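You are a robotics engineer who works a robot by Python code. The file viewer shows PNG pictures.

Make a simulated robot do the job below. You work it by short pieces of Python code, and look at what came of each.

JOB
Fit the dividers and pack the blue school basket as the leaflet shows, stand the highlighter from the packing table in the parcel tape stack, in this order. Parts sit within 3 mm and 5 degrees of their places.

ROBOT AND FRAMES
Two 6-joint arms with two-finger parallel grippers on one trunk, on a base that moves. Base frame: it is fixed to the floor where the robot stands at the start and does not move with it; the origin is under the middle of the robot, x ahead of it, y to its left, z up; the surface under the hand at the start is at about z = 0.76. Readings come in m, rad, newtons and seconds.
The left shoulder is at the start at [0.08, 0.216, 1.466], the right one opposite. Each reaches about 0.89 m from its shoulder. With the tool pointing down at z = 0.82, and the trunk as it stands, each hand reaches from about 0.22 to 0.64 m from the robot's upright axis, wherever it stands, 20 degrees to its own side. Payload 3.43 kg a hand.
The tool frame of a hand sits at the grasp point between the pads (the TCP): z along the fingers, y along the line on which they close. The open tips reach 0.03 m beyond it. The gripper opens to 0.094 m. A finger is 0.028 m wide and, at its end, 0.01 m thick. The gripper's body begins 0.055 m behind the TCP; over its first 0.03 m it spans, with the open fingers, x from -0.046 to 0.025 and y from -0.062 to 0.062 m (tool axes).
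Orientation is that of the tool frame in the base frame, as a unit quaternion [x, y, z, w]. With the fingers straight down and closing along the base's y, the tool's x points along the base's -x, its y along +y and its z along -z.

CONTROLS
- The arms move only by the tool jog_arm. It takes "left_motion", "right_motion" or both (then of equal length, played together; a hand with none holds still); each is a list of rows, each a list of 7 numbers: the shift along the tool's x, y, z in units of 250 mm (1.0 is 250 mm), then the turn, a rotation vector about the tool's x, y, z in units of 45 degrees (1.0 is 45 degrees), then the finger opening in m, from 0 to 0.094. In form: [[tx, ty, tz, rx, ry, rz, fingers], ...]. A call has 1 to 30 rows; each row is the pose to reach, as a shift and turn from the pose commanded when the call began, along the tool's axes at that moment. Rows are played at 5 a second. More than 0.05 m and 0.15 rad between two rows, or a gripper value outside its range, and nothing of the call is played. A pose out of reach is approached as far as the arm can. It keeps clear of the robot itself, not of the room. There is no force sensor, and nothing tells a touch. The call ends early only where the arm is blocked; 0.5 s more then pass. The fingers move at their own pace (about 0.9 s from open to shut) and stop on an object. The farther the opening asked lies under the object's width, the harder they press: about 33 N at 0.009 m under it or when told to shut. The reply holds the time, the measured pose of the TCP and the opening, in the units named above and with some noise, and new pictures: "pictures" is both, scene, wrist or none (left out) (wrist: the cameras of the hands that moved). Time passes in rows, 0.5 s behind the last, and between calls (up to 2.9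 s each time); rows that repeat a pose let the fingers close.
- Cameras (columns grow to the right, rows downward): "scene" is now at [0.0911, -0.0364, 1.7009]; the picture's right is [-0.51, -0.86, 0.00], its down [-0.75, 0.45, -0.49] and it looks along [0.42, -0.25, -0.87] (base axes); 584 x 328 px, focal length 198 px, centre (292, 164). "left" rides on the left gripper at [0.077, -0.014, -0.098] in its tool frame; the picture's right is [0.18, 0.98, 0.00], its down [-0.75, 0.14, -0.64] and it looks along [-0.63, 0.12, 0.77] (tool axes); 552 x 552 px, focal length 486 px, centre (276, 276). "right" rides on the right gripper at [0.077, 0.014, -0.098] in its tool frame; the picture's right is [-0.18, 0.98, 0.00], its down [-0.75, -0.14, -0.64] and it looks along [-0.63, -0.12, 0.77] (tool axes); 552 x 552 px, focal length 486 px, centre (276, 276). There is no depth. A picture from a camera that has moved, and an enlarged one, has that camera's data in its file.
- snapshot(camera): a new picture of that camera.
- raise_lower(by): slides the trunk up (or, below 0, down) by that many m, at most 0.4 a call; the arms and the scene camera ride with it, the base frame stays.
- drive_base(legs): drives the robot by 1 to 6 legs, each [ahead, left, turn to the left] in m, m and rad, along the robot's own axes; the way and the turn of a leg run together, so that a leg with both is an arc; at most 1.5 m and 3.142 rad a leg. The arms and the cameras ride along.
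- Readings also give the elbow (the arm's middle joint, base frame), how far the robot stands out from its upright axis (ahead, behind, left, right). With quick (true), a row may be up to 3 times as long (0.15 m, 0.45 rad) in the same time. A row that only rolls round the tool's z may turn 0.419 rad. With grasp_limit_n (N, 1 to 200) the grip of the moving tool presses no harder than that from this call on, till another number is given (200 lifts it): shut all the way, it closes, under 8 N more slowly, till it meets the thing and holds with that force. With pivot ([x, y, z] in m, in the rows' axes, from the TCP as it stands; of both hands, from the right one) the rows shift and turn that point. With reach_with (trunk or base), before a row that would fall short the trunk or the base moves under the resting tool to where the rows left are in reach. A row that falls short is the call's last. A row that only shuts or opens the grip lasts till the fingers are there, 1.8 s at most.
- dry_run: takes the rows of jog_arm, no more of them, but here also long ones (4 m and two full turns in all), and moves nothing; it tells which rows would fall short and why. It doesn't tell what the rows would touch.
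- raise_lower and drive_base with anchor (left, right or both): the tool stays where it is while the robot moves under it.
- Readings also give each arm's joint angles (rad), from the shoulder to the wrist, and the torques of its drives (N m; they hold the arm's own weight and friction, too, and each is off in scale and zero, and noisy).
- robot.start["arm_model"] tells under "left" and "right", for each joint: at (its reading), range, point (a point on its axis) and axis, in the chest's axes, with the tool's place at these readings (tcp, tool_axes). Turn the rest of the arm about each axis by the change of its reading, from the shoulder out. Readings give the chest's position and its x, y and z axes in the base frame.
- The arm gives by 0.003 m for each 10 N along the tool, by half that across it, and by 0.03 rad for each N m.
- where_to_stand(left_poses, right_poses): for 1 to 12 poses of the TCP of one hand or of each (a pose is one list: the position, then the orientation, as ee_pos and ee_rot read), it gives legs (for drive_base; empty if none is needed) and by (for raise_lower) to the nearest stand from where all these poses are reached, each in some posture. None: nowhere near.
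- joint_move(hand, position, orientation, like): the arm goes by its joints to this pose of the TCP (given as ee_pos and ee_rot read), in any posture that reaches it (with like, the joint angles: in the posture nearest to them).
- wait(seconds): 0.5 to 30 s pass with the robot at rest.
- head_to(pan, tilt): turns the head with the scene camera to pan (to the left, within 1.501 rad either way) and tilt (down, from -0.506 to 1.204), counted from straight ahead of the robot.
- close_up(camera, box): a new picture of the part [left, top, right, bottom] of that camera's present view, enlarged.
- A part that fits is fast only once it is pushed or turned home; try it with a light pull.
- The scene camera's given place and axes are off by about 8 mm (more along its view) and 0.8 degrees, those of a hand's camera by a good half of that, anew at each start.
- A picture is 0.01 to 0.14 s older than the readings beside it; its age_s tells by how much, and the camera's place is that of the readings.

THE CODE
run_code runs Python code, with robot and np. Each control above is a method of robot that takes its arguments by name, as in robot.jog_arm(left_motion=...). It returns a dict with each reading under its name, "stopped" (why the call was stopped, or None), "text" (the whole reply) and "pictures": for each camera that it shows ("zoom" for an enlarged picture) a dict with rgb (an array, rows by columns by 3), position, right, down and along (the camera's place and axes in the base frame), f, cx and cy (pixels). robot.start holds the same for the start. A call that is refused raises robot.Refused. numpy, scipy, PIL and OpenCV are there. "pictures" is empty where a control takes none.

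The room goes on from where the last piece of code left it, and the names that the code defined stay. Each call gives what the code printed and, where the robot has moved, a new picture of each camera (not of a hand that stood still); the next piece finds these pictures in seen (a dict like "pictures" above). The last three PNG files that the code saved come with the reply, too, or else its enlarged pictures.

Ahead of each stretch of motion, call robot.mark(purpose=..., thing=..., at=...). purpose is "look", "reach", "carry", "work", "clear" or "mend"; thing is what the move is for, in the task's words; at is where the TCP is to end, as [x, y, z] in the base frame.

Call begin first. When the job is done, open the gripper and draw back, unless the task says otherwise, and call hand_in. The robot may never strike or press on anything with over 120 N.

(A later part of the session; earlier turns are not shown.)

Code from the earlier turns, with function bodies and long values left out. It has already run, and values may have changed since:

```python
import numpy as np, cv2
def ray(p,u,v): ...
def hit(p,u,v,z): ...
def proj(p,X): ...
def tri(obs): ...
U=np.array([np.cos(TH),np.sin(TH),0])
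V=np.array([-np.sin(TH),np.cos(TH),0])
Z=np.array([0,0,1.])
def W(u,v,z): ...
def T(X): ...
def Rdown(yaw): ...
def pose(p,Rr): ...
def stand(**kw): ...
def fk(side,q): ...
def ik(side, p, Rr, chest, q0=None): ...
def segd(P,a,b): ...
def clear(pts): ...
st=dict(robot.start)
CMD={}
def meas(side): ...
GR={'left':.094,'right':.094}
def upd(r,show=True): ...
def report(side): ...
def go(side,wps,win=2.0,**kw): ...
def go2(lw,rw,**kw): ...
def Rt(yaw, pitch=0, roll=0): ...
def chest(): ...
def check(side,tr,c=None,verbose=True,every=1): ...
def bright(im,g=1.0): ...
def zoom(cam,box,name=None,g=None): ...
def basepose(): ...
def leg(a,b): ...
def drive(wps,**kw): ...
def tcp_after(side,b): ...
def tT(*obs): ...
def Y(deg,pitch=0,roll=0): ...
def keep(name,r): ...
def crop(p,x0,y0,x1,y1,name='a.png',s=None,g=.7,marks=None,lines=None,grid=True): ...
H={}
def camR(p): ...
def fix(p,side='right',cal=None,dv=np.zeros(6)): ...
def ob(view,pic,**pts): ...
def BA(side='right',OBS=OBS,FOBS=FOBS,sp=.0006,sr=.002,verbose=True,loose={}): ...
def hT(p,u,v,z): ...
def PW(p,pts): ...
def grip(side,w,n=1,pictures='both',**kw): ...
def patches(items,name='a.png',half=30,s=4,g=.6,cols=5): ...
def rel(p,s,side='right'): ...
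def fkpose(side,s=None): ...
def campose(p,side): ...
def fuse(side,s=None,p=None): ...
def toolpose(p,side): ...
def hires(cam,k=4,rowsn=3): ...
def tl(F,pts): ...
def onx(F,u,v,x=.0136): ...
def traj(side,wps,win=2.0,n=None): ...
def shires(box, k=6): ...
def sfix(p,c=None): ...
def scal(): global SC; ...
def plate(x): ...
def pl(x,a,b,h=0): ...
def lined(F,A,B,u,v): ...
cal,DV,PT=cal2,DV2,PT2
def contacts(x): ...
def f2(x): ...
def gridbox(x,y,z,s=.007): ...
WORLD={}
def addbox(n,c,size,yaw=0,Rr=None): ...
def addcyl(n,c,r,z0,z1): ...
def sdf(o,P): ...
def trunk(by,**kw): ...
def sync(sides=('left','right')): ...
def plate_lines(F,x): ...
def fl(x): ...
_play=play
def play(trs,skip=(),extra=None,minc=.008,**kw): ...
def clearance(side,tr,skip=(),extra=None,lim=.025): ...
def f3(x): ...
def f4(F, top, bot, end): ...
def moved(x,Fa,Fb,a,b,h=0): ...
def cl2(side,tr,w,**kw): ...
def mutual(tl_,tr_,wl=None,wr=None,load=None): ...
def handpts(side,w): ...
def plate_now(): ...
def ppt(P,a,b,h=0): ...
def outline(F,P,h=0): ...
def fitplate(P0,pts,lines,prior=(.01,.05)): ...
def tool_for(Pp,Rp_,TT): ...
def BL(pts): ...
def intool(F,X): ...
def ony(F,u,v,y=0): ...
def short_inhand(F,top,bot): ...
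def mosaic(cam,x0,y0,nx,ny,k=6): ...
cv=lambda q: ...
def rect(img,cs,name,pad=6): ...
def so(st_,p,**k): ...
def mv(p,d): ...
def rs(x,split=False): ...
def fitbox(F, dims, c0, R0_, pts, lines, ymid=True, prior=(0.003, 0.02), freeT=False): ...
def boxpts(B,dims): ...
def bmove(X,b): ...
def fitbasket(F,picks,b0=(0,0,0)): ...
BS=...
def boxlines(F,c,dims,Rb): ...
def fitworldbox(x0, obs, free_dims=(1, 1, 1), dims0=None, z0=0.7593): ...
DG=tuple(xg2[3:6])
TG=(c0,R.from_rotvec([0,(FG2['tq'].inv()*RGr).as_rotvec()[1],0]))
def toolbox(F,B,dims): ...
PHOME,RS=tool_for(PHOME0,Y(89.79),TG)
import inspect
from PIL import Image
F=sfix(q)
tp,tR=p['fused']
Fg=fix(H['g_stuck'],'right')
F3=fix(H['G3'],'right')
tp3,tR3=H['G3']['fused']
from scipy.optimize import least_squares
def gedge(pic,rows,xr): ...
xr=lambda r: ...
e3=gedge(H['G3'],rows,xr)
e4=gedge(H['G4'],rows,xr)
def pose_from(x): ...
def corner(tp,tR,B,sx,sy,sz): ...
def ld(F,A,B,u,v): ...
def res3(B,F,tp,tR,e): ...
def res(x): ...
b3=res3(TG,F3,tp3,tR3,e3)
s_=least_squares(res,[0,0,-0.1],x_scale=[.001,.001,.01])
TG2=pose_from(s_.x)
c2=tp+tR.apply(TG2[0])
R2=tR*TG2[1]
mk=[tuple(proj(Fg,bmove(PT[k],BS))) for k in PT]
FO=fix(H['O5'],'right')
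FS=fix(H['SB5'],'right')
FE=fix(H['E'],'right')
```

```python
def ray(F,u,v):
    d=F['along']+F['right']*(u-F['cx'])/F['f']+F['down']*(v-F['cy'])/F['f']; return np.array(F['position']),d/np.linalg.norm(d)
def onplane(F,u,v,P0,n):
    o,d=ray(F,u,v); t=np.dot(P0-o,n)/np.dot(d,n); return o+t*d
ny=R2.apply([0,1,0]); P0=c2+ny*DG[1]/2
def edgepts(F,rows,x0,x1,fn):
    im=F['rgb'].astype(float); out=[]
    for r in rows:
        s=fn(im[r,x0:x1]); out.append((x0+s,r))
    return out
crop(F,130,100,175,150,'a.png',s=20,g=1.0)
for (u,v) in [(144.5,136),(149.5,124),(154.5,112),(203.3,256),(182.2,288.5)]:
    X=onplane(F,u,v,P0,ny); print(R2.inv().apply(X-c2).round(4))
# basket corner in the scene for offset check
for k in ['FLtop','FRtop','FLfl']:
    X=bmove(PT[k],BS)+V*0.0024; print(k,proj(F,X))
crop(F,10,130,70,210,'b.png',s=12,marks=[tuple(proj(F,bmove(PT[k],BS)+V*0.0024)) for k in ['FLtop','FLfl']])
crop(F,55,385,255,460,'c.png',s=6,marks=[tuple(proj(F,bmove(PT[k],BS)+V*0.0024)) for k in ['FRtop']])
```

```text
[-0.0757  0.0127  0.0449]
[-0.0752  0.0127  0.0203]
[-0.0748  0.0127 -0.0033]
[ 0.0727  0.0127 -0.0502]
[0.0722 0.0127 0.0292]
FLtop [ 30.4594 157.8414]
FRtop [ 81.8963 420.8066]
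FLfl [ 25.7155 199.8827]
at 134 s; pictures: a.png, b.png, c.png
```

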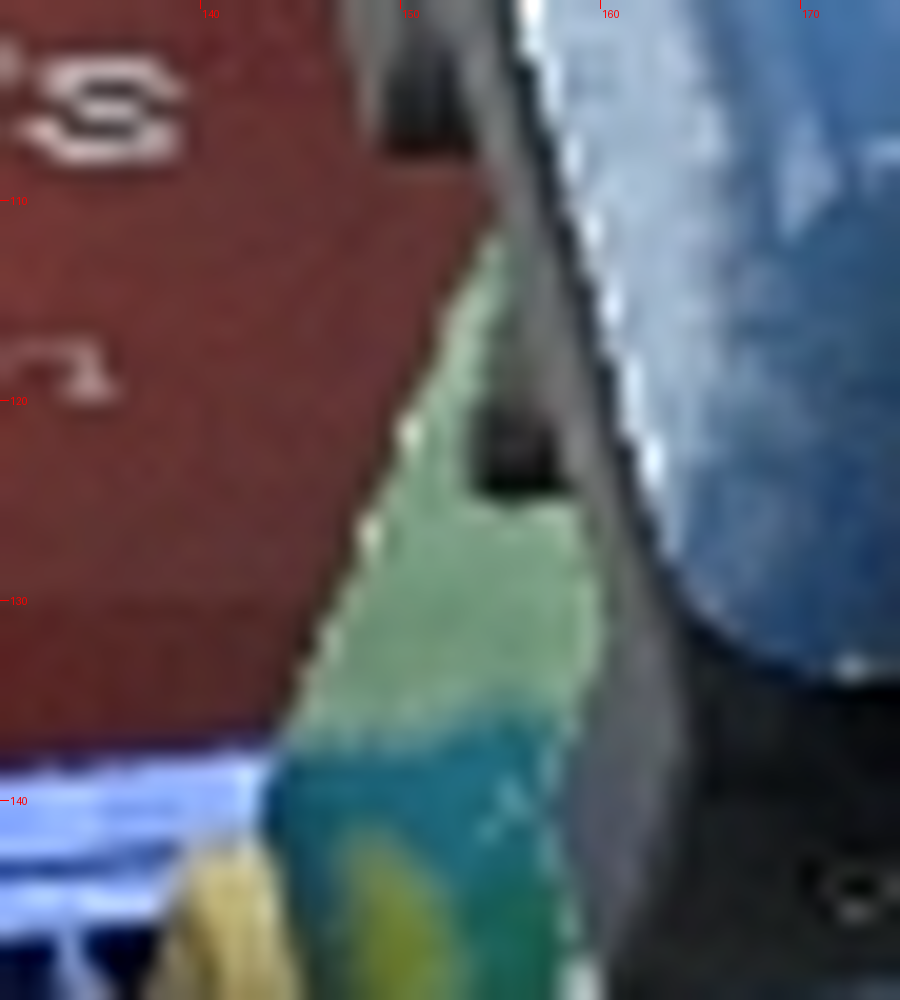

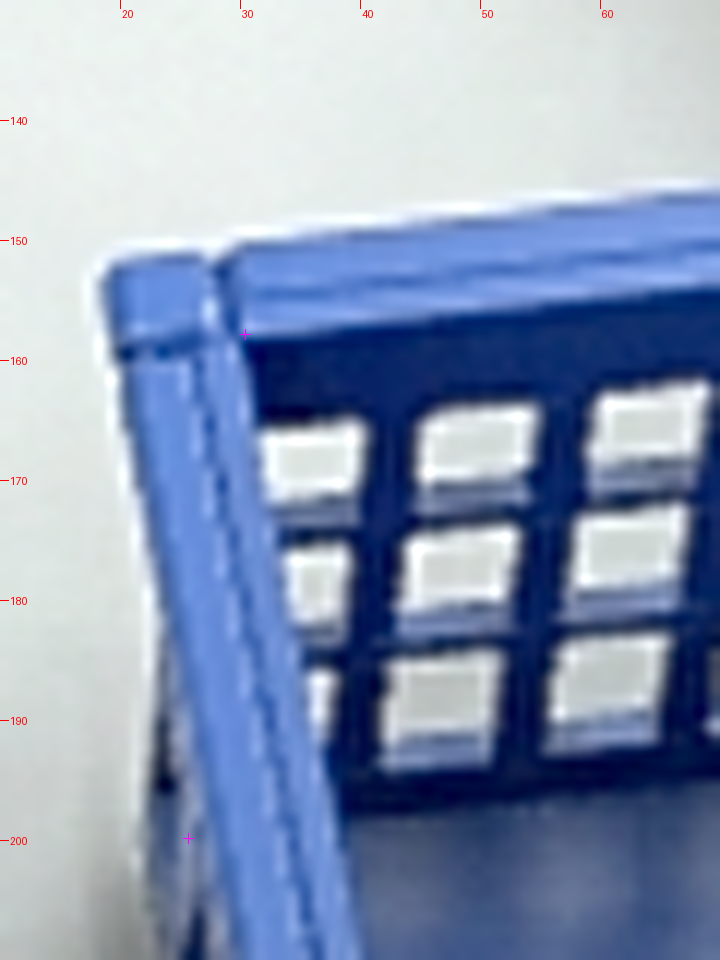

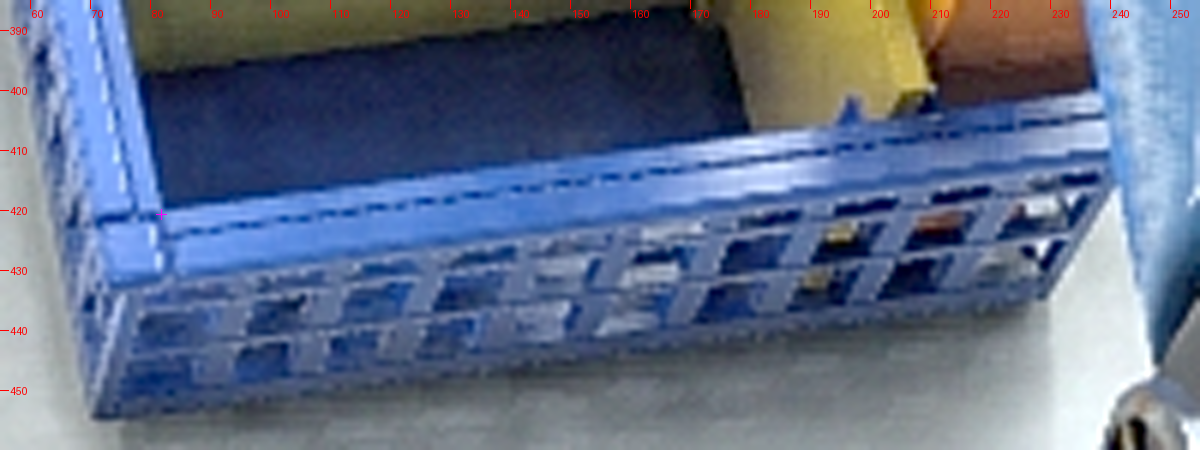

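```python
print('orange corner',hT(F,201.3,264.3,0.8996))
BS=np.array(BS,float); BS[1]+=0.0024
DG=(0.1478,DG[1],DG[2]); TG2=(TG2[0]+TG2[1].apply([-0.0010,0,0]),TG2[1])
off=W(-0.0007,0.001,0)-W(0,0,0)
Rbox=RS*TG[1]
def gpose(v,zb,u=0.7895,inh=None):
    P,Rr=tool_for(W(u,v,zb+DG[2]/2),Rbox,inh or TG2); return P-off,Rr
Pa,Ra=gpose(-0.2163,0.840)
Pb,Rb_=gpose(-0.2163,0.7618)
print(T(Pa),T(Pb),T(CMD['right'][0]))
tr=traj('right',[(CMD['right'][0]+Z*0.005,CMD['right'][1],GR['right'],0.005),(Pa,Ra,GR['right'],0.006,0.035)])
print(len(tr),GR)
check('right',tr)
tr2=traj('right',[(Pa,Ra,GR['right'],0.006,0.035),(Pb,Rb_,GR['right'],0.02)])
check('right',tr2)
play({'right':tr2},dry=True,minc=0.0)
```

```text
orange corner [ 0.7778 -0.2911  0.8996]
[ 0.7902 -0.215   0.956 ] [ 0.7902 -0.215   0.8778] [ 0.7897 -0.2178  0.9354]
7 {'left': 0.094, 'right': 0.0}
right rows 7 ik err 0.0 mm, joint margin 0.14, arm axis-leaflet 0.286 qmin [ 0.24  0.31  0.    1.34 -0.02 -1.86 -0.13] qmax [ 0.25  0.4   0.    1.41 -0.   -1.73 -0.13]
right rows 10 ik err 0.0 mm, joint margin 0.17, arm axis-leaflet 0.282 qmin [ 0.24  0.31  0.    1.06 -0.02 -1.83 -0.13] qmax [ 0.25  0.42  0.    1.41 -0.   -1.6  -0.13]
right 10 rows; near: {'fing-long': (7.0, 9), 'fing-bback': (12.0, 9), 'fing-shortB': (13.2, 9)}
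Traceback (most recent call last):
  File "code111", line 17, in <module>
    play({'right':tr2},dry=True,minc=0.0)
    ~~~~^^^^^^^^^^^^^^^^^^^^^^^^^^^^^^^^^
  File "code50", line 7, in play
    return _play(trs,**kw)
  File "code16", line 17, in play
    d=robot.dry_run(**{s+'_motion':rows(s,(tr[::-1][::k])[::-1]) for s,tr in trs.items()})
                                   ~~~~^^^^^^^^^^^^^^^^^^^^^^^^^
TypeError: 'list' object is not callable
at 134 s; pictures: none, as the robot has not moved
```

```python
import types,dis
def names(co):
    s=set(i.argval for i in dis.get_instructions(co) if i.opname=='LOAD_GLOBAL')
    for k in co.co_consts:
        if isinstance(k,types.CodeType): s|=names(k)
    return s
used={}
for n,f in list(globals().items()):
    if isinstance(f,types.FunctionType) and f.__code__.co_filename.startswith('code'):
        for g in names(f.__code__):
            used.setdefault(g,[]).append(n)
for g in sorted(used):
    if g in globals() : print(g,type(globals()[g]).__name__, getattr(getattr(globals()[g],'__code__',None),'co_filename',''),used[g][:6])
print(tr[0])
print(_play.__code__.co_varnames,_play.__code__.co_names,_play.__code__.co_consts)
```

```text
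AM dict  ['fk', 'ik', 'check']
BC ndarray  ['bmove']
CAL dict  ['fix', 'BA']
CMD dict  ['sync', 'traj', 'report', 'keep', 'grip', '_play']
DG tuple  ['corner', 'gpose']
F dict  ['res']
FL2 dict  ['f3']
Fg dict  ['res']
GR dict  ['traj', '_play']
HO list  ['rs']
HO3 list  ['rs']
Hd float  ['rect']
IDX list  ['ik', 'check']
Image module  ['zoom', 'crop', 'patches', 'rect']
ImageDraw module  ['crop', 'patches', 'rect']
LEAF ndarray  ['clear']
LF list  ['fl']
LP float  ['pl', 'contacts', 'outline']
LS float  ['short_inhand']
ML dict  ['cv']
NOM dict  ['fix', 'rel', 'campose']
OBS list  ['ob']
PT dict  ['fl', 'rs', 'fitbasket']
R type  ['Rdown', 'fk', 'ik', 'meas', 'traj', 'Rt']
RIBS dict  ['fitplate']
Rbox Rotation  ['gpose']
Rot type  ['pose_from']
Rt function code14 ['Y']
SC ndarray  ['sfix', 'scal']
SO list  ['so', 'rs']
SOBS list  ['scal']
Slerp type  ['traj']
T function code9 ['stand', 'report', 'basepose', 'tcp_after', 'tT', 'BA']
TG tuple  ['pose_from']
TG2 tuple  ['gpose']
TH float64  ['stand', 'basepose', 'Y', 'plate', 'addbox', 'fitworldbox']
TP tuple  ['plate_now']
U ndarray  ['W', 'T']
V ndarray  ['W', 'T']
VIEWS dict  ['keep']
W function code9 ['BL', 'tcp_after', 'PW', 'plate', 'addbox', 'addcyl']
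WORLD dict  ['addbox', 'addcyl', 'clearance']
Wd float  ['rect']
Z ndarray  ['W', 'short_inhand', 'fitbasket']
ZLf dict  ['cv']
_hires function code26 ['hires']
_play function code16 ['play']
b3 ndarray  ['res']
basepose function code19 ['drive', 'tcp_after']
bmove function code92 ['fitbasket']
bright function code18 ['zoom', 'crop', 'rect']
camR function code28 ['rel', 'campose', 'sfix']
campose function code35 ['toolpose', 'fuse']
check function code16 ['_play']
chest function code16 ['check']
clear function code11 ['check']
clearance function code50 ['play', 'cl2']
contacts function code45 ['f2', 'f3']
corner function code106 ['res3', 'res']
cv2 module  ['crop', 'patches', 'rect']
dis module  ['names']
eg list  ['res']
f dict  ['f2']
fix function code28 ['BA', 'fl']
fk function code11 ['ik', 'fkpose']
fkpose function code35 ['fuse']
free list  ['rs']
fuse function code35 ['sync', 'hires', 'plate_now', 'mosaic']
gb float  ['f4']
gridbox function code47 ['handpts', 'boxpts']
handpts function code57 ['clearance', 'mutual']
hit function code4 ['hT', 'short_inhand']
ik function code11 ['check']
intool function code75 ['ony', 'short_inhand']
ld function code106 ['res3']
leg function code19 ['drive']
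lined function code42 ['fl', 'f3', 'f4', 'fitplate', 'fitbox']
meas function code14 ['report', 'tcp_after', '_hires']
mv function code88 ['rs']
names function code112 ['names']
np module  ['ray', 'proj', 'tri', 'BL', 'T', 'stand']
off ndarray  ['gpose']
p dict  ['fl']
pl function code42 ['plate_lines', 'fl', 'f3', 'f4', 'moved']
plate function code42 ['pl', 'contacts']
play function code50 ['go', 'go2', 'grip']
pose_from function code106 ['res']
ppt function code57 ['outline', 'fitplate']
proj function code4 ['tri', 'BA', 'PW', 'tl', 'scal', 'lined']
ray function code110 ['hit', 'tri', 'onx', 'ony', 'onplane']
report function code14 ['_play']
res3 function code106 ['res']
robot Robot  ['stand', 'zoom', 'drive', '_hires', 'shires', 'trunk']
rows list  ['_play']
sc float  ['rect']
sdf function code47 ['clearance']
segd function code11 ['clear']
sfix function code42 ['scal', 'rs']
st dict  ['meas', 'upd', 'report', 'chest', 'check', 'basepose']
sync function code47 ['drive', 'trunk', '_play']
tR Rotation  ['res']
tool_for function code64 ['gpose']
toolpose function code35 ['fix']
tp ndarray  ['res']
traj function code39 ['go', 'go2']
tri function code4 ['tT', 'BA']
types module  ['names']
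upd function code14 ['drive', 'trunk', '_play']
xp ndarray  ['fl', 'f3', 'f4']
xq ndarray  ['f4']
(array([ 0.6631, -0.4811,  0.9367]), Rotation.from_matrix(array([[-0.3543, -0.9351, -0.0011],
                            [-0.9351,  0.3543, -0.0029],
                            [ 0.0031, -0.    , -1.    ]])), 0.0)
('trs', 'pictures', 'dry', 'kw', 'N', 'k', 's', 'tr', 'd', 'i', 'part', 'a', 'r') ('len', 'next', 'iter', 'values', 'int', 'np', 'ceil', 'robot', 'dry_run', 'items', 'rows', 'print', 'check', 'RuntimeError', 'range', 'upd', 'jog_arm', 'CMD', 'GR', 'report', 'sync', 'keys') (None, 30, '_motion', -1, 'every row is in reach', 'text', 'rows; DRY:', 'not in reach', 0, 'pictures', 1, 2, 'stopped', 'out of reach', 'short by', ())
at 134 s; pictures: none, as the robot has not moved
```

```python
def rows(side,tr):
    p0,R0=CMD[side]
    return [[float(x) for x in (*(R0.inv().apply(p_-p0)/0.25),*((R0.inv()*R_).as_rotvec()/(np.pi/4)),g_)] for p_,R_,g_ in tr]
print(np.round(rows('right',tr),4))
play({'right':tr2},dry=True,minc=0.0)
robot.mark(purpose='mend',thing='green box, caught on the basket rim',at=[float(x) for x in Pa])
r=play({'right':tr},minc=0.004)
H['G6']=hires('right')
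q=shires((300,128,352,208)); F=sfix(q); SG6=F
Fg=fix(H['G6'],'right'); tp,tR=H['G6']['fused']
eg=gedge(H['G6'],[20,100,200,300,400,500,600,650,1300,1400,1480],xr); print(eg)
print((res3(TG2,Fg,tp,tR,eg)-b3).round(1))
c2=tp+tR.apply(TG2[0]);R2=tR*TG2[1]
for sx in (1,-1):
  for sz in (-1,1):
    print(sx,sz,T(corner(tp,tR,TG2,sx,1,sz)),T(corner(tp,tR,TG2,sx,-1,sz)))
crop(F,130,90,250,310,'c.png',s=6,lines=boxlines(F,c2,DG,R2))
```

```text
[[ 0.      0.     -0.0051 -0.     -0.      0.      0.    ]
 [-0.0007 -0.0001 -0.0174 -0.      0.0102 -0.      0.    ]
 [-0.0026 -0.0005 -0.0344 -0.      0.0381  0.      0.    ]
 [-0.0054 -0.001  -0.0508  0.      0.0794  0.      0.    ]
 [-0.0082 -0.0015 -0.0669 -0.      0.121   0.      0.    ]
 [-0.0102 -0.0018 -0.0781 -0.      0.1499 -0.      0.    ]
 [-0.011  -0.002  -0.0825 -0.      0.1612  0.      0.    ]]
right 10 rows; near: {'fing-long': (7.0, 9), 'fing-bback': (12.0, 9), 'fing-shortB': (13.2, 9)}
10 rows; DRY: every row is in reach
right rows 10 ik err 0.0 mm, joint margin 0.17, arm axis-leaflet 0.282 qmin [ 0.24  0.31  0.    1.06 -0.02 -1.83 -0.13] qmax [ 0.25  0.42  0.    1.41 -0.   -1.6  -0.13]
right 7 rows; near: {}
t 136.1 stopped None base [0.2147, -0.913, 1.326] chest z 1.4661
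right T [ 0.7897 -0.2152  0.9545] err mm [-0.5 -0.2 -1.5] rot err deg [-0.4  -0.02  0.17] w 0.0254 q [0.243, 0.398, 0.0, 1.328, -0.019, -1.859, -0.133]
[(np.int64(585), 20), (np.int64(607), 100), (np.int64(637), 200), (np.int64(666), 300), (np.int64(694), 400), (np.int64(723), 500), (np.int64(751), 600), (np.int64(766), 650), (np.int64(951), 1300), (np.int64(979), 1400), (np.int64(1002), 1480)]
[-1.6 -0.9 -2.  -2.1 -1.3 -1.4 -1.5 -1.6  0.5  1.3  1.1]
1 -1 [ 0.7779 -0.2902  0.9442] [ 0.8032 -0.2902  0.9443]
1 1 [ 0.778  -0.2907  0.8395] [ 0.8033 -0.2907  0.8395]
-1 -1 [ 0.7779 -0.1424  0.9435] [ 0.8033 -0.1424  0.9435]
-1 1 [ 0.778  -0.1429  0.8387] [ 0.8033 -0.1429  0.8387]
at 136 s; pictures: scene, right, c.png
```

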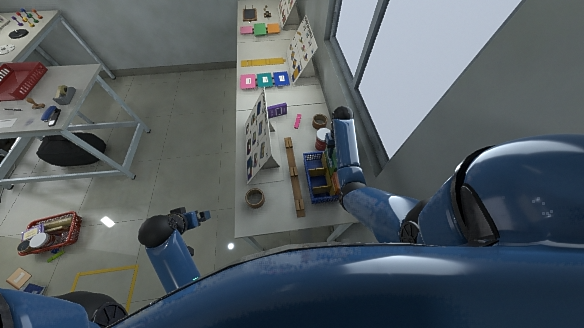

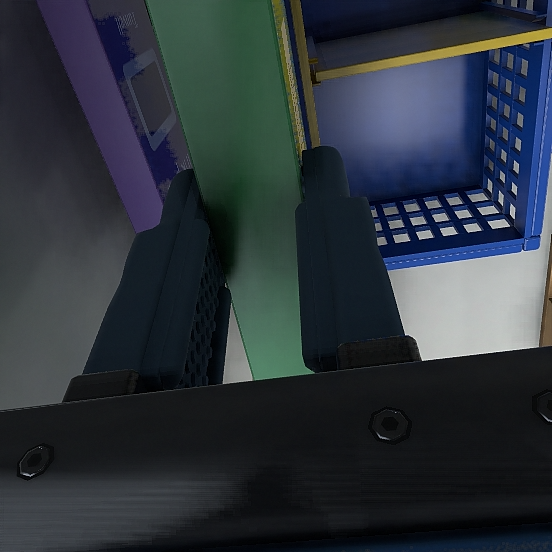

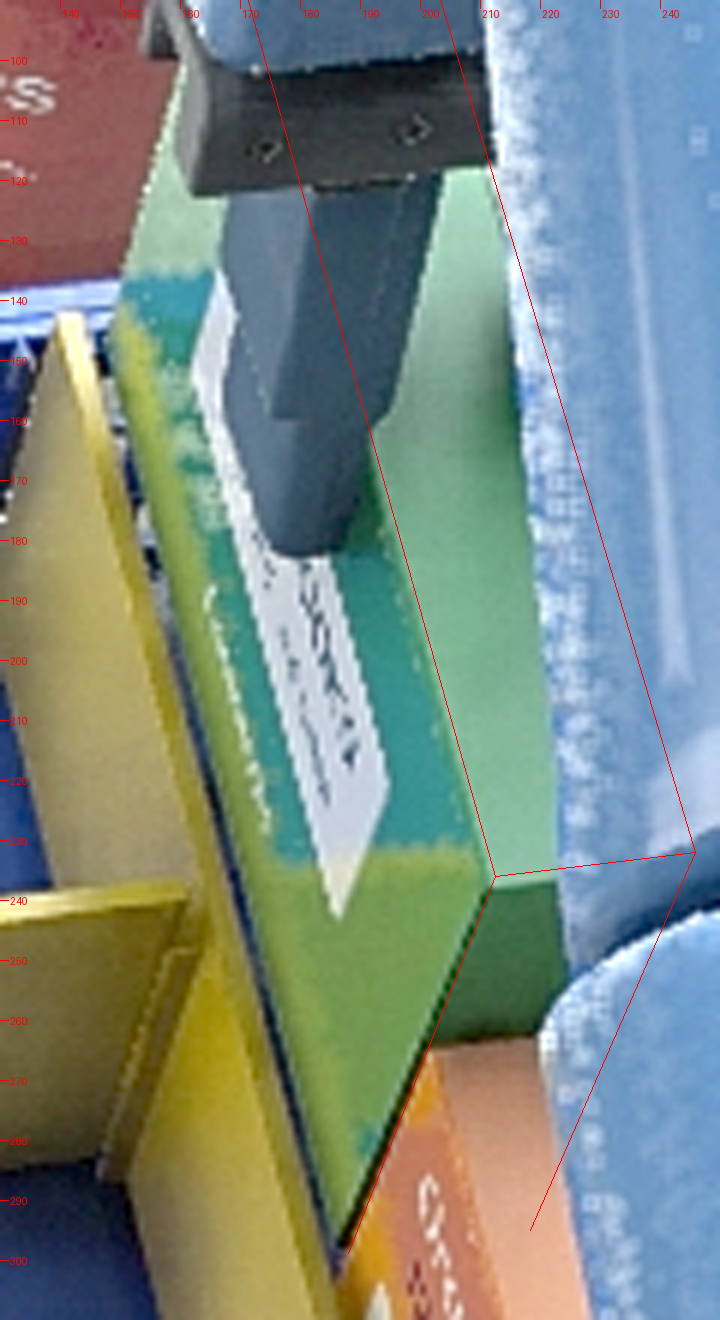

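```python
P0_,R0_=CMD['right']
dU=-0.0007
P1_=P0_+U*dU+V*0.0002-Z*0.012
robot.mark(purpose='carry',thing='green box into the back compartment',at=[float(x) for x in P0_+U*dU-Z*0.0775])
r=go('right',[(P0_+U*dU+V*0.0002-Z*0.002,R0_,0.0,0.004),(P1_,R0_,0.0,0.005)],minc=0.004)
H['G7']=hires('right')
Fg=fix(H['G7'],'right'); tp,tR=H['G7']['fused']
eg=gedge(H['G7'],[20,100,200,300,400,500,600,650,1300,1400,1480],xr)
print((res3(TG2,Fg,tp,tR,eg)-b3).round(1))
for sx in (1,-1):
  for sz in (-1,1):
    print(sx,sz,T(corner(tp,tR,TG2,sx,1,sz)),T(corner(tp,tR,TG2,sx,-1,sz)))
print(st['right_joint torques'])
```

```text
right 5 rows; near: {}
t 137.3 stopped None base [0.2147, -0.913, 1.326] chest z 1.4661
right T [ 0.7902 -0.214   0.9433] err mm [ 0.7  0.8 -0.7] rot err deg [-0.3  -0.08  0.17] w 0.0254 q [0.241, 0.396, 0.0, 1.295, -0.017, -1.824, -0.129]
[-2.6 -1.9 -2.  -1.2 -1.3 -0.5 -1.5 -0.6  0.5  1.3  1.1]
1 -1 [ 0.7773 -0.2901  0.9324] [ 0.8026 -0.2901  0.9324]
1 1 [ 0.7773 -0.2906  0.8276] [ 0.8026 -0.2906  0.8276]
-1 -1 [ 0.7773 -0.1423  0.9316] [ 0.8027 -0.1423  0.9317]
-1 1 [ 0.7773 -0.1428  0.8269] [ 0.8027 -0.1428  0.8269]
[0.16, 17.3, -0.17, 7.22, -0.06, -0.19, -0.02]
at 137 s; pictures: scene, right, 868_zoom.png, 869_zoom.png, 870_zoom.png
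```

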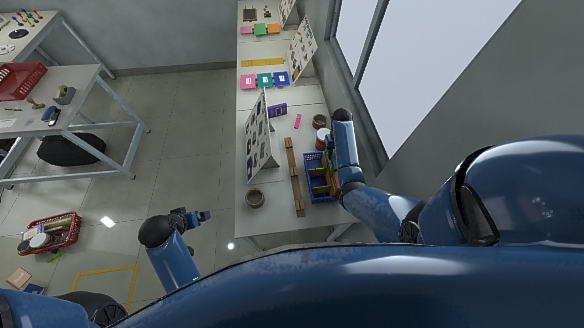

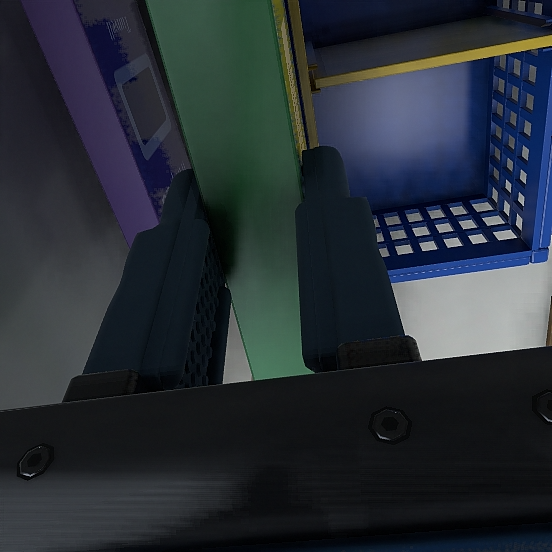

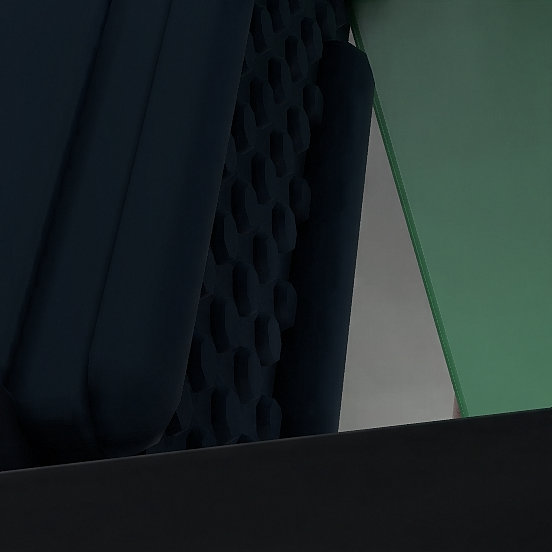

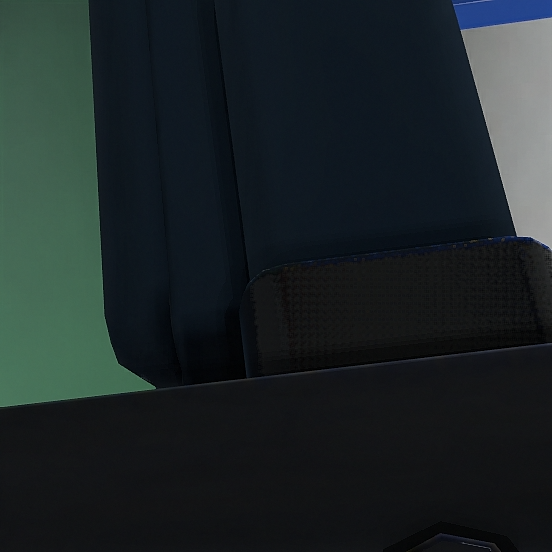

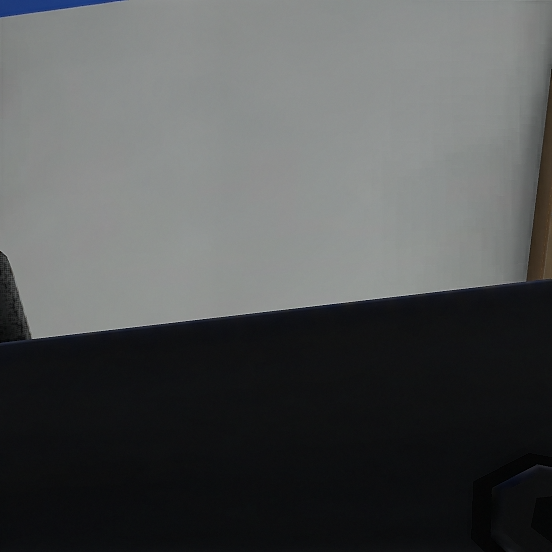

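```python
P0_,R0_=CMD['right']
P1_=P0_-U*0.001-Z*0.0648
r=go('right',[(P1_+Z*0.008,R0_,0.0,0.016),(P1_,R0_,0.0,0.005)],minc=0.003)
H['G8']=hires('right')
Fg=fix(H['G8'],'right'); tp,tR=H['G8']['fused']
eg=gedge(H['G8'],[20,100,200,300,400,500,600,650,1300,1400,1480],xr)
print((res3(TG2,Fg,tp,tR,eg)-b3).round(1))
for sx in (1,-1):
  for sz in (-1,1):
    print(sx,sz,T(corner(tp,tR,TG2,sx,1,sz)),T(corner(tp,tR,TG2,sx,-1,sz)))
print(st['right_joint torques'])
def show(pic,name='a.png',s=0.5,g=0.7):
    im=(255*(pic['rgb']/255.)**g).astype('uint8')
    Image.fromarray(im).resize((int(im.shape[1]*s),int(im.shape[0]*s)),Image.LANCZOS).save(name)
show(H['G8'])
q=shires((300,128,352,208)); F=sfix(q); SG8=F
c2=tp+tR.apply(TG2[0]);R2=tR*TG2[1]
crop(F,0,90,270,460,'c.png',s=3.5,lines=boxlines(F,c2,DG,R2))
```

```text
right 8 rows; near: {'fing-long': (6.9, 7), 'fing-shortB': (12.9, 7), 'fing-bback': (13.7, 7)}
t 139.1 stopped None base [0.2147, -0.913, 1.326] chest z 1.4661
right T [ 0.7885 -0.2146  0.8778] err mm [ 0.   0.2 -1.4] rot err deg [-0.4  -0.02  0.17] w 0.0254 q [0.239, 0.415, 0.0, 1.059, -0.017, -1.609, -0.124]
[-2.6 -2.9 -3.  -2.1 -2.3 -1.4 -2.5 -1.6  0.5  0.4  1.1]
1 -1 [ 0.7763 -0.2912  0.8677] [ 0.8016 -0.2912  0.8677]
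1 1 [ 0.7763 -0.2919  0.763 ] [ 0.8017 -0.2919  0.763 ]
-1 -1 [ 0.7763 -0.1434  0.8668] [ 0.8016 -0.1434  0.8668]
-1 1 [ 0.7763 -0.1441  0.762 ] [ 0.8017 -0.1441  0.762 ]
[-0.01, 17.14, -0.18, 6.79, -0.12, -0.27, 0.02]
at 139 s; pictures: scene, right, a.png, c.png
```

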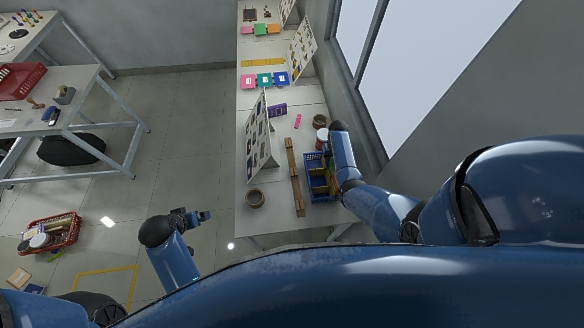

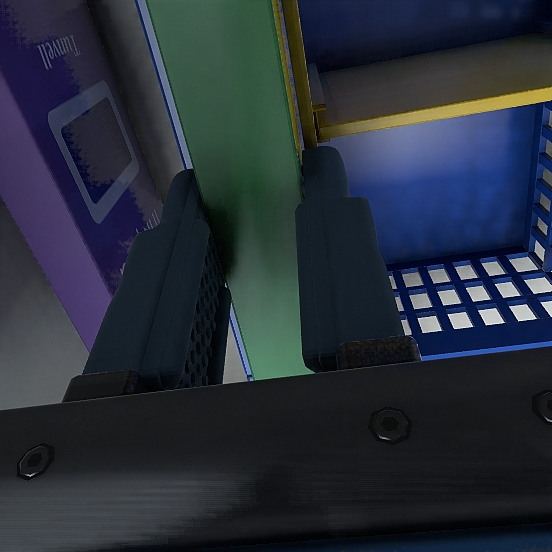

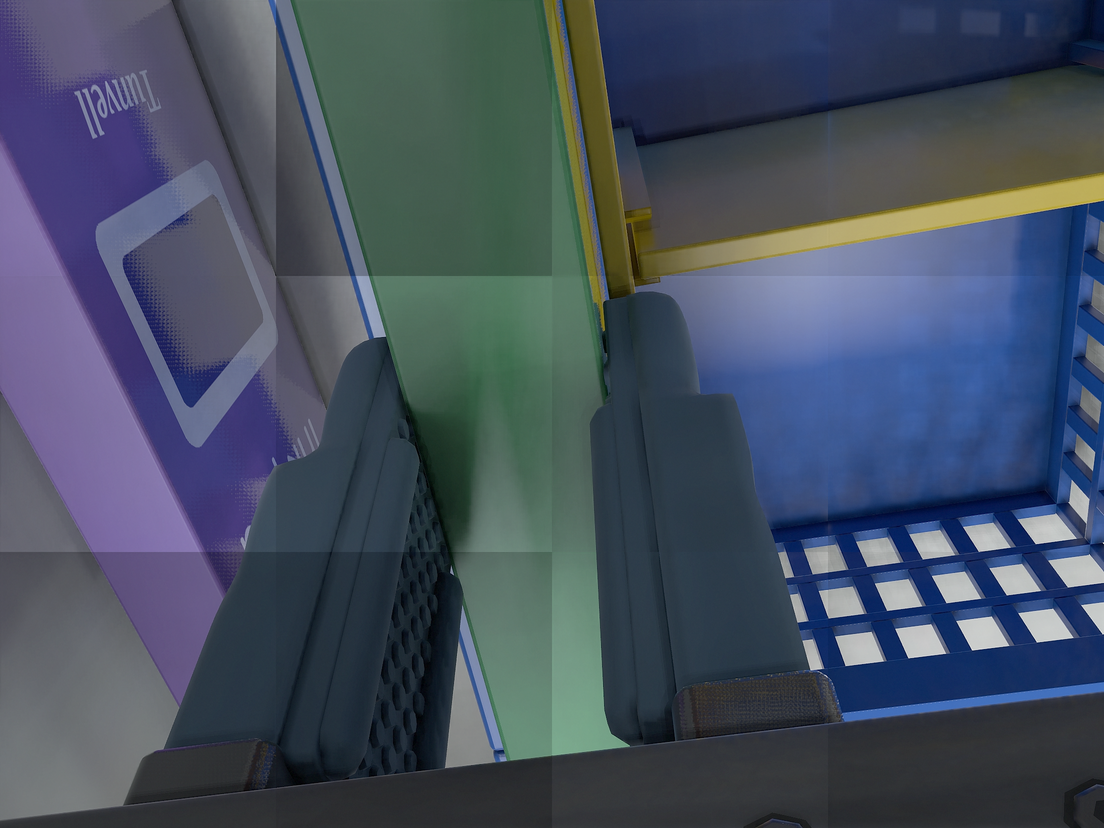

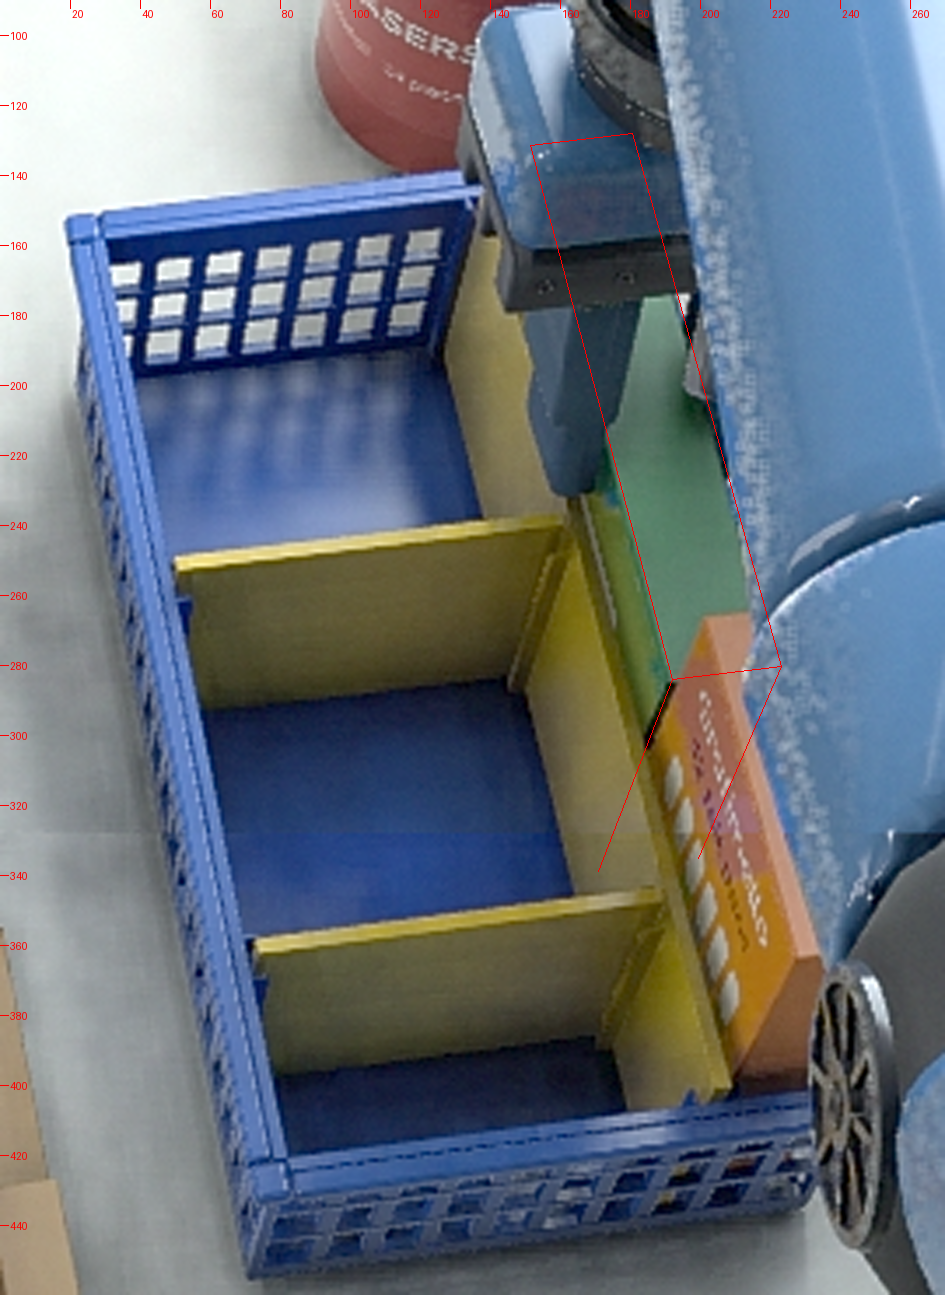

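```python
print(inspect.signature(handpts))
hp=handpts(0.045) if 'side' not in inspect.signature(handpts).parameters else handpts('right',0.045)
for k,v in hp.items(): print(k,v.min(0).round(3),v.max(0).round(3))
print({k:(v if not isinstance(v,tuple) else [np.round(T(x),4) if (hasattr(x,'shape') and x.shape==(3,) and i==1) else x for i,x in enumerate(v)]) for k,v in WORLD.items() if k in('wall','purple1','jar')})
print(list(WORLD.keys()))
crop(F,120,80,230,240,'a.png',s=8)
for (u_,v_) in [(144,178.5),(142.5,160)]:
    X=onplane(F,u_,v_,tp+tR.apply([0.025,0,0]),tR.apply([1,0,0])); print(tR.inv().apply(X-tp))
```

```text
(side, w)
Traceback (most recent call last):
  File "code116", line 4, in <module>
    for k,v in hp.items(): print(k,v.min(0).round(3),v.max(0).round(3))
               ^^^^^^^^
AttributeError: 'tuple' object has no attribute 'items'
at 139 s; pictures: none, as the robot has not moved
```

```python
pts_,lab_=handpts('right',0.045); lab_=np.array(lab_)
for k in np.unique(lab_): print(k,pts_[lab_==k].min(0).round(3),pts_[lab_==k].max(0).round(3))
for k in ('wall','purple1','jar'): print(k,WORLD[k])
print(list(WORLD.keys()))
crop(F,120,80,230,240,'a.png',s=8)
for (u_,v_) in [(144,178.5),(142.5,160)]:
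    X=onplane(F,u_,v_,tp+tR.apply([0.025,0,0]),tR.apply([1,0,0])); print(tR.inv().apply(X-tp))
```

```text
Traceback (most recent call last):
  File "code117", line 3, in <module>
    for k in np.unique(lab_): print(k,pts_[lab_==k].min(0).round(3),pts_[lab_==k].max(0).round(3))
                                      ~~~~^^^^^^^^^
IndexError: boolean index did not match indexed array along axis 0; size of axis is 872 but size of corresponding boolean axis is 1362
at 139 s; pictures: none, as the robot has not moved
```

```python
for v in handpts('right',0.045): print(v.shape,v.min(0).round(3),v.max(0).round(3))
fb=handpts('right',0.045)
for v in fb:
    for z in np.unique(v[:,2].round(2))[::1]:
        m=np.abs(v[:,2]-z)<0.005; print(z,v[m].min(0)[:2].round(3),v[m].max(0)[:2].round(3))
    print()
for k in ('wall','purple1','jar'): print(k,WORLD[k])
print(list(WORLD.keys()))
crop(F,120,80,230,240,'a.png',s=8)
for (u_,v_) in [(144,178.5),(142.5,160)]:
    X=onplane(F,u_,v_,tp+tR.apply([0.025,0,0]),tR.apply([1,0,0])); print(tR.inv().apply(X-tp))
```

```text
(872, 3) [-0.014 -0.038 -0.055] [0.014 0.038 0.03 ]
(1362, 3) [-0.049 -0.063 -0.251] [ 0.108  0.063 -0.055]
-0.06 [-0.014 -0.038] [0.014 0.038]
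-0.05 [-0.014 -0.038] [0.014 0.038]
-0.04 [-0.014 -0.038] [0.014 0.038]
-0.03 [-0.014 -0.038] [0.014 0.038]
-0.02 [-0.014 -0.038] [0.014 0.038]
-0.01 [-0.014 -0.038] [0.014 0.038]
0.0 [-0.014 -0.038] [0.014 0.038]
0.01 [-0.014 -0.033] [0.014 0.033]
0.02 [-0.014 -0.033] [0.014 0.033]
0.03 [-0.014 -0.033] [0.014 0.033]

-0.25 [-0.02 -0.02] [0.02 0.02]
-0.24 [-0.033 -0.034] [0.034 0.034]
-0.22 [-0.042 -0.043] [0.043 0.043]
-0.2 [-0.045 -0.046] [0.046 0.046]
-0.19 [-0.042 -0.043] [0.043 0.043]
-0.17 [-0.039 -0.04 ] [0.04 0.04]
-0.16 [-0.039 -0.04 ] [0.04 0.04]
-0.15 [-0.039 -0.04 ] [0.09 0.04]
-0.14 [-0.049 -0.027] [0.09  0.027]
-0.13 [-0.049 -0.04 ] [0.108 0.04 ]
-0.12 [-0.049 -0.063] [0.108 0.063]
-0.11 [-0.049 -0.063] [0.108 0.063]
-0.1 [-0.049 -0.063] [0.108 0.063]
-0.09 [-0.049 -0.063] [0.108 0.063]
-0.08 [-0.049 -0.063] [0.108 0.063]
-0.07 [-0.049 -0.063] [0.026 0.063]
-0.06 [-0.049 -0.063] [0.026 0.063]

wall ('b', array([ 0.9411, -0.3526,  1.2   ]), array([0.1, 2. , 1. ]), Rotation.from_matrix(array([[ 0.9364,  0.3509,  0.    ],
                            [-0.3509,  0.9364, -0.    ],
                            [-0.    ,  0.    ,  1.    ]])))
purple1 ('b', array([ 0.7272, -0.5111,  0.801 ]), array([0.01  , 0.0625, 0.0415]), Rotation.from_matrix(array([[ 0.9459,  0.3246,  0.    ],
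                            [-0.3246,  0.9459, -0.    ],
                            [-0.    ,  0.    ,  1.    ]])))
jar ('c', array([ 0.7164, -0.3111,  0.8125]), 0.045, 0.05249999999999999)
['table', 'leaflet', 'wall', 'bfront', 'bback', 'bL', 'bR', 'shortA', 'tape2', 'purple1', 'jar', 'hbase', 'long', 'shortB', 'orange']
[ 0.025   0.0493 -0.0585]
[ 0.025  0.053 -0.081]
at 139 s; pictures: a.png
```

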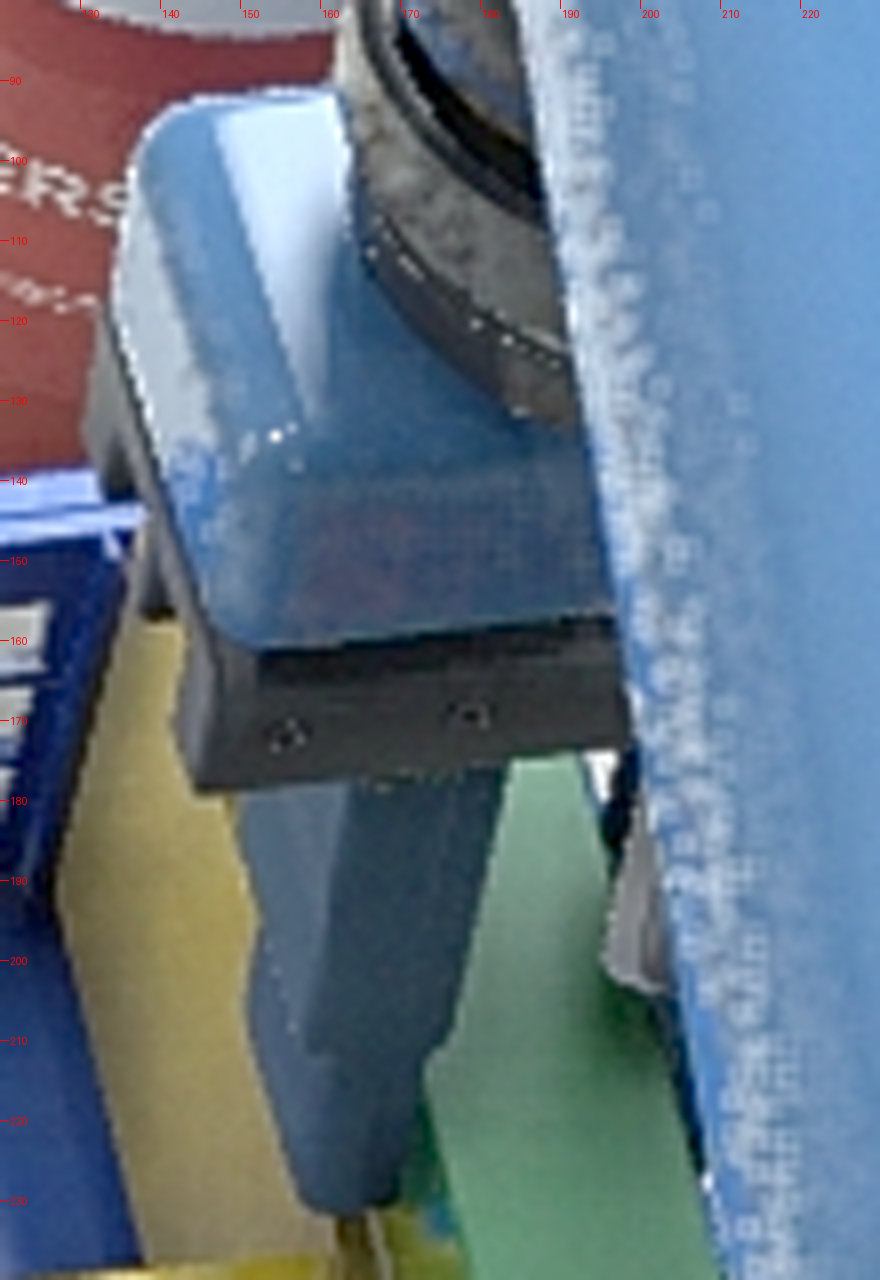

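```python
addbox('green',(0.789,-0.2165,0.7618+0.0524),(0.0253,0.1478,0.1047))
print(WORLD['green'], T(WORLD['green'][1]), T(WORLD['orange'][1]),WORLD['orange'][2])
# tool with a 6 degree roll (hand body toward -u)
for rl in (6,-6):
    Rr=Y(91.6,0,rl); print(rl,T(Rr.apply([0,0,1])),T(Rr.apply([1,0,0])))
for n in ['ZLf','ML','VIEWS','SI','SIf','P1','P2','P4','PX']:
    v=globals().get(n)
    print(n,type(v), (list(v.keys())[:12] if isinstance(v,dict) else ''), (v['rgb'].shape if isinstance(v,dict) and 'rgb' in v else ''))
import os
print(os.getcwd(),[f for f in os.listdir('.') if not f[0].isdigit()][:60])
```

```text
('b', array([ 0.6629, -0.4796,  0.8142]), array([0.0126, 0.0739, 0.0524]), Rotation.from_matrix(array([[ 0.9364,  0.3509,  0.    ],
                            [-0.3509,  0.9364, -0.    ],
                            [-0.    ,  0.    ,  1.    ]]))) [ 0.789  -0.2165  0.8142] [ 0.789  -0.3365  0.8307] [0.013 0.041 0.069]
6 [-0.1045 -0.0029 -0.9945] [ 0.0279 -0.9996  0.    ]
-6 [ 0.1045  0.0029 -0.9945] [ 0.0279 -0.9996  0.    ]
ZLf <class 'dict'> ['position', 'right', 'down', 'along', 'f', 'cx', 'cy', 'age_s', 'rgb'] (552, 552, 3)
ML <class 'dict'> ['position', 'right', 'down', 'along', 'f', 'cx', 'cy', 'age_s', 'rgb', 'fused'] (1104, 552, 3)
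VIEWS <class 'dict'> ['A', 'B', 'C', 'D', 'E', 'F', 'L1', 'L2', 'L3', 'L4', 'H1', 'H2'] 
SI <class 'dict'> ['position', 'right', 'down', 'along', 'f', 'cx', 'cy', 'age_s', 'rgb'] (984, 1168, 3)
SIf <class 'dict'> ['position', 'right', 'down', 'along', 'f', 'cx', 'cy', 'age_s', 'rgb'] (984, 1168, 3)
P1 <class 'dict'> ['scene', 'right', 'left'] 
P2 <class 'dict'> ['scene', 'right', 'left'] 
P4 <class 'dict'> ['scene', 'right', 'left'] 
PX <class 'dict'> ['g1', 'g2', 'g3', 'g4', 'g5', 'g6', 'o1', 'o2', 'o3', 'o4', 'o5', 'pfi'] 
/workdir/runs/start0 ['now.json', '.link', '.new', 'a.png', '.mark', 'c.png', '.shown', 'zl1.png', 'zr1.png', 'printed.txt', 'pics', 'b.png']
at 139 s; pictures: none, as the robot has not moved
```

```python
P0_,R0_=CMD['right']
Pq=P0_+V*0.0012-Z*0.0003
RP=Y(91.6,0,-6)
GP=W(0.8516,-0.2235,0.8535)
HP=GP-RP.apply([0,0,1])*0.048
robot.mark(purpose='clear',thing='green box',at=[float(x) for x in Pq+Z*0.04])
r=play({'right':[(Pq,R0_,0.0),(Pq,R0_,0.045)]},minc=0.003,skip=('green',),pictures='none')
tr=traj('right',[(Pq+Z*0.036,R0_,0.045,0.014),(HP+Z*0.014-U*0.02,RP,0.05,0.02),(HP,RP,0.05,0.014)])
print(clearance('right',tr))
check('right',tr)
```

```text
right 2 rows; near: {'fing-long': (6.6, 0), 'fing-shortB': (9.8, 1), 'fing-bback': (12.9, 1)}
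t 139.9 stopped None base [0.2147, -0.913, 1.326] chest z 1.4661
right T [ 0.7887 -0.2137  0.8773] err mm [ 0.2 -0.  -1.6] rot err deg [-0.14 -0.06  0.17] w 0.0445 q [0.237, 0.419, 0.0, 1.052, -0.017, -1.604, -0.122]
right 9 rows; near: {'body-wall': (0.8, 8), 'fing-green': (8.3, 6), 'fing-long': (9.7, 0), 'fing-shortB': (13.0, 0), 'fing-bback': (16.3, 0), 'fing-wall': (17.4, 8)}
0.0008058202268884235
right rows 9 ik err 0.0 mm, joint margin 0.30, arm axis-leaflet 0.281 qmin [ 0.24  0.3   0.    1.07 -0.1  -1.7  -0.24] qmax [ 0.33  0.41  0.    1.33 -0.02 -1.58 -0.12]
at 140 s; pictures: scene, right
```

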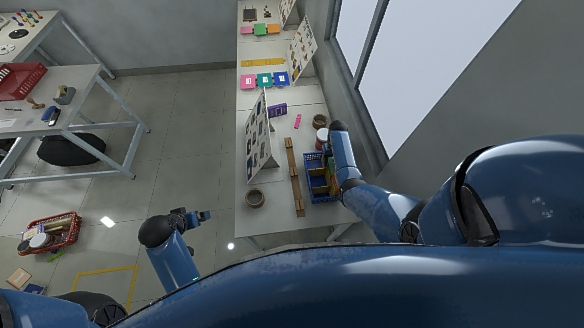

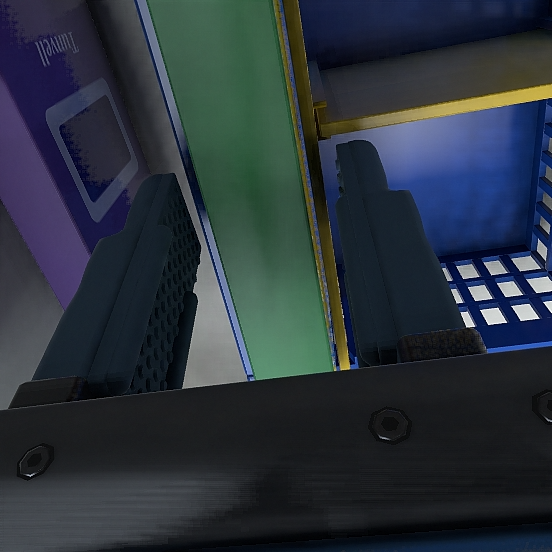

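```python
robot.mark(purpose='reach',thing='purple ink pad behind the basket',at=[float(x) for x in GP])
HP=GP-RP.apply([0,0,1])*0.048-U*0.001+Z*0.002
tr=traj('right',[(Pq+Z*0.038,R0_,0.045,0.014),(HP+Z*0.014-U*0.02,RP,0.045,0.02),(HP,RP,0.05,0.014)])
r=play({'right':tr},skip=('wall',),minc=0.006)
H['P1']=hires('right'); show(H['P1'])
q=shires((300,128,352,208)); F=sfix(q); SP1=F
crop(F,0,0,400,500,'c.png',s=2.4)
```

```text
right 9 rows; near: {'fing-green': (9.3, 0), 'fing-long': (9.7, 0), 'fing-shortB': (13.1, 0), 'fing-bback': (16.3, 0)}
t 142.0 stopped None base [0.2147, -0.913, 1.326] chest z 1.4661
right T [ 0.8473 -0.2239  0.9027] err mm [ 1.8 -0.3 -0.5] rot err deg [-0.33  0.02  0.18] w 0.0497 q [0.326, 0.304, 0.0, 1.306, -0.101, -1.59, -0.246]
at 142 s; pictures: scene, right, a.png, c.png
```

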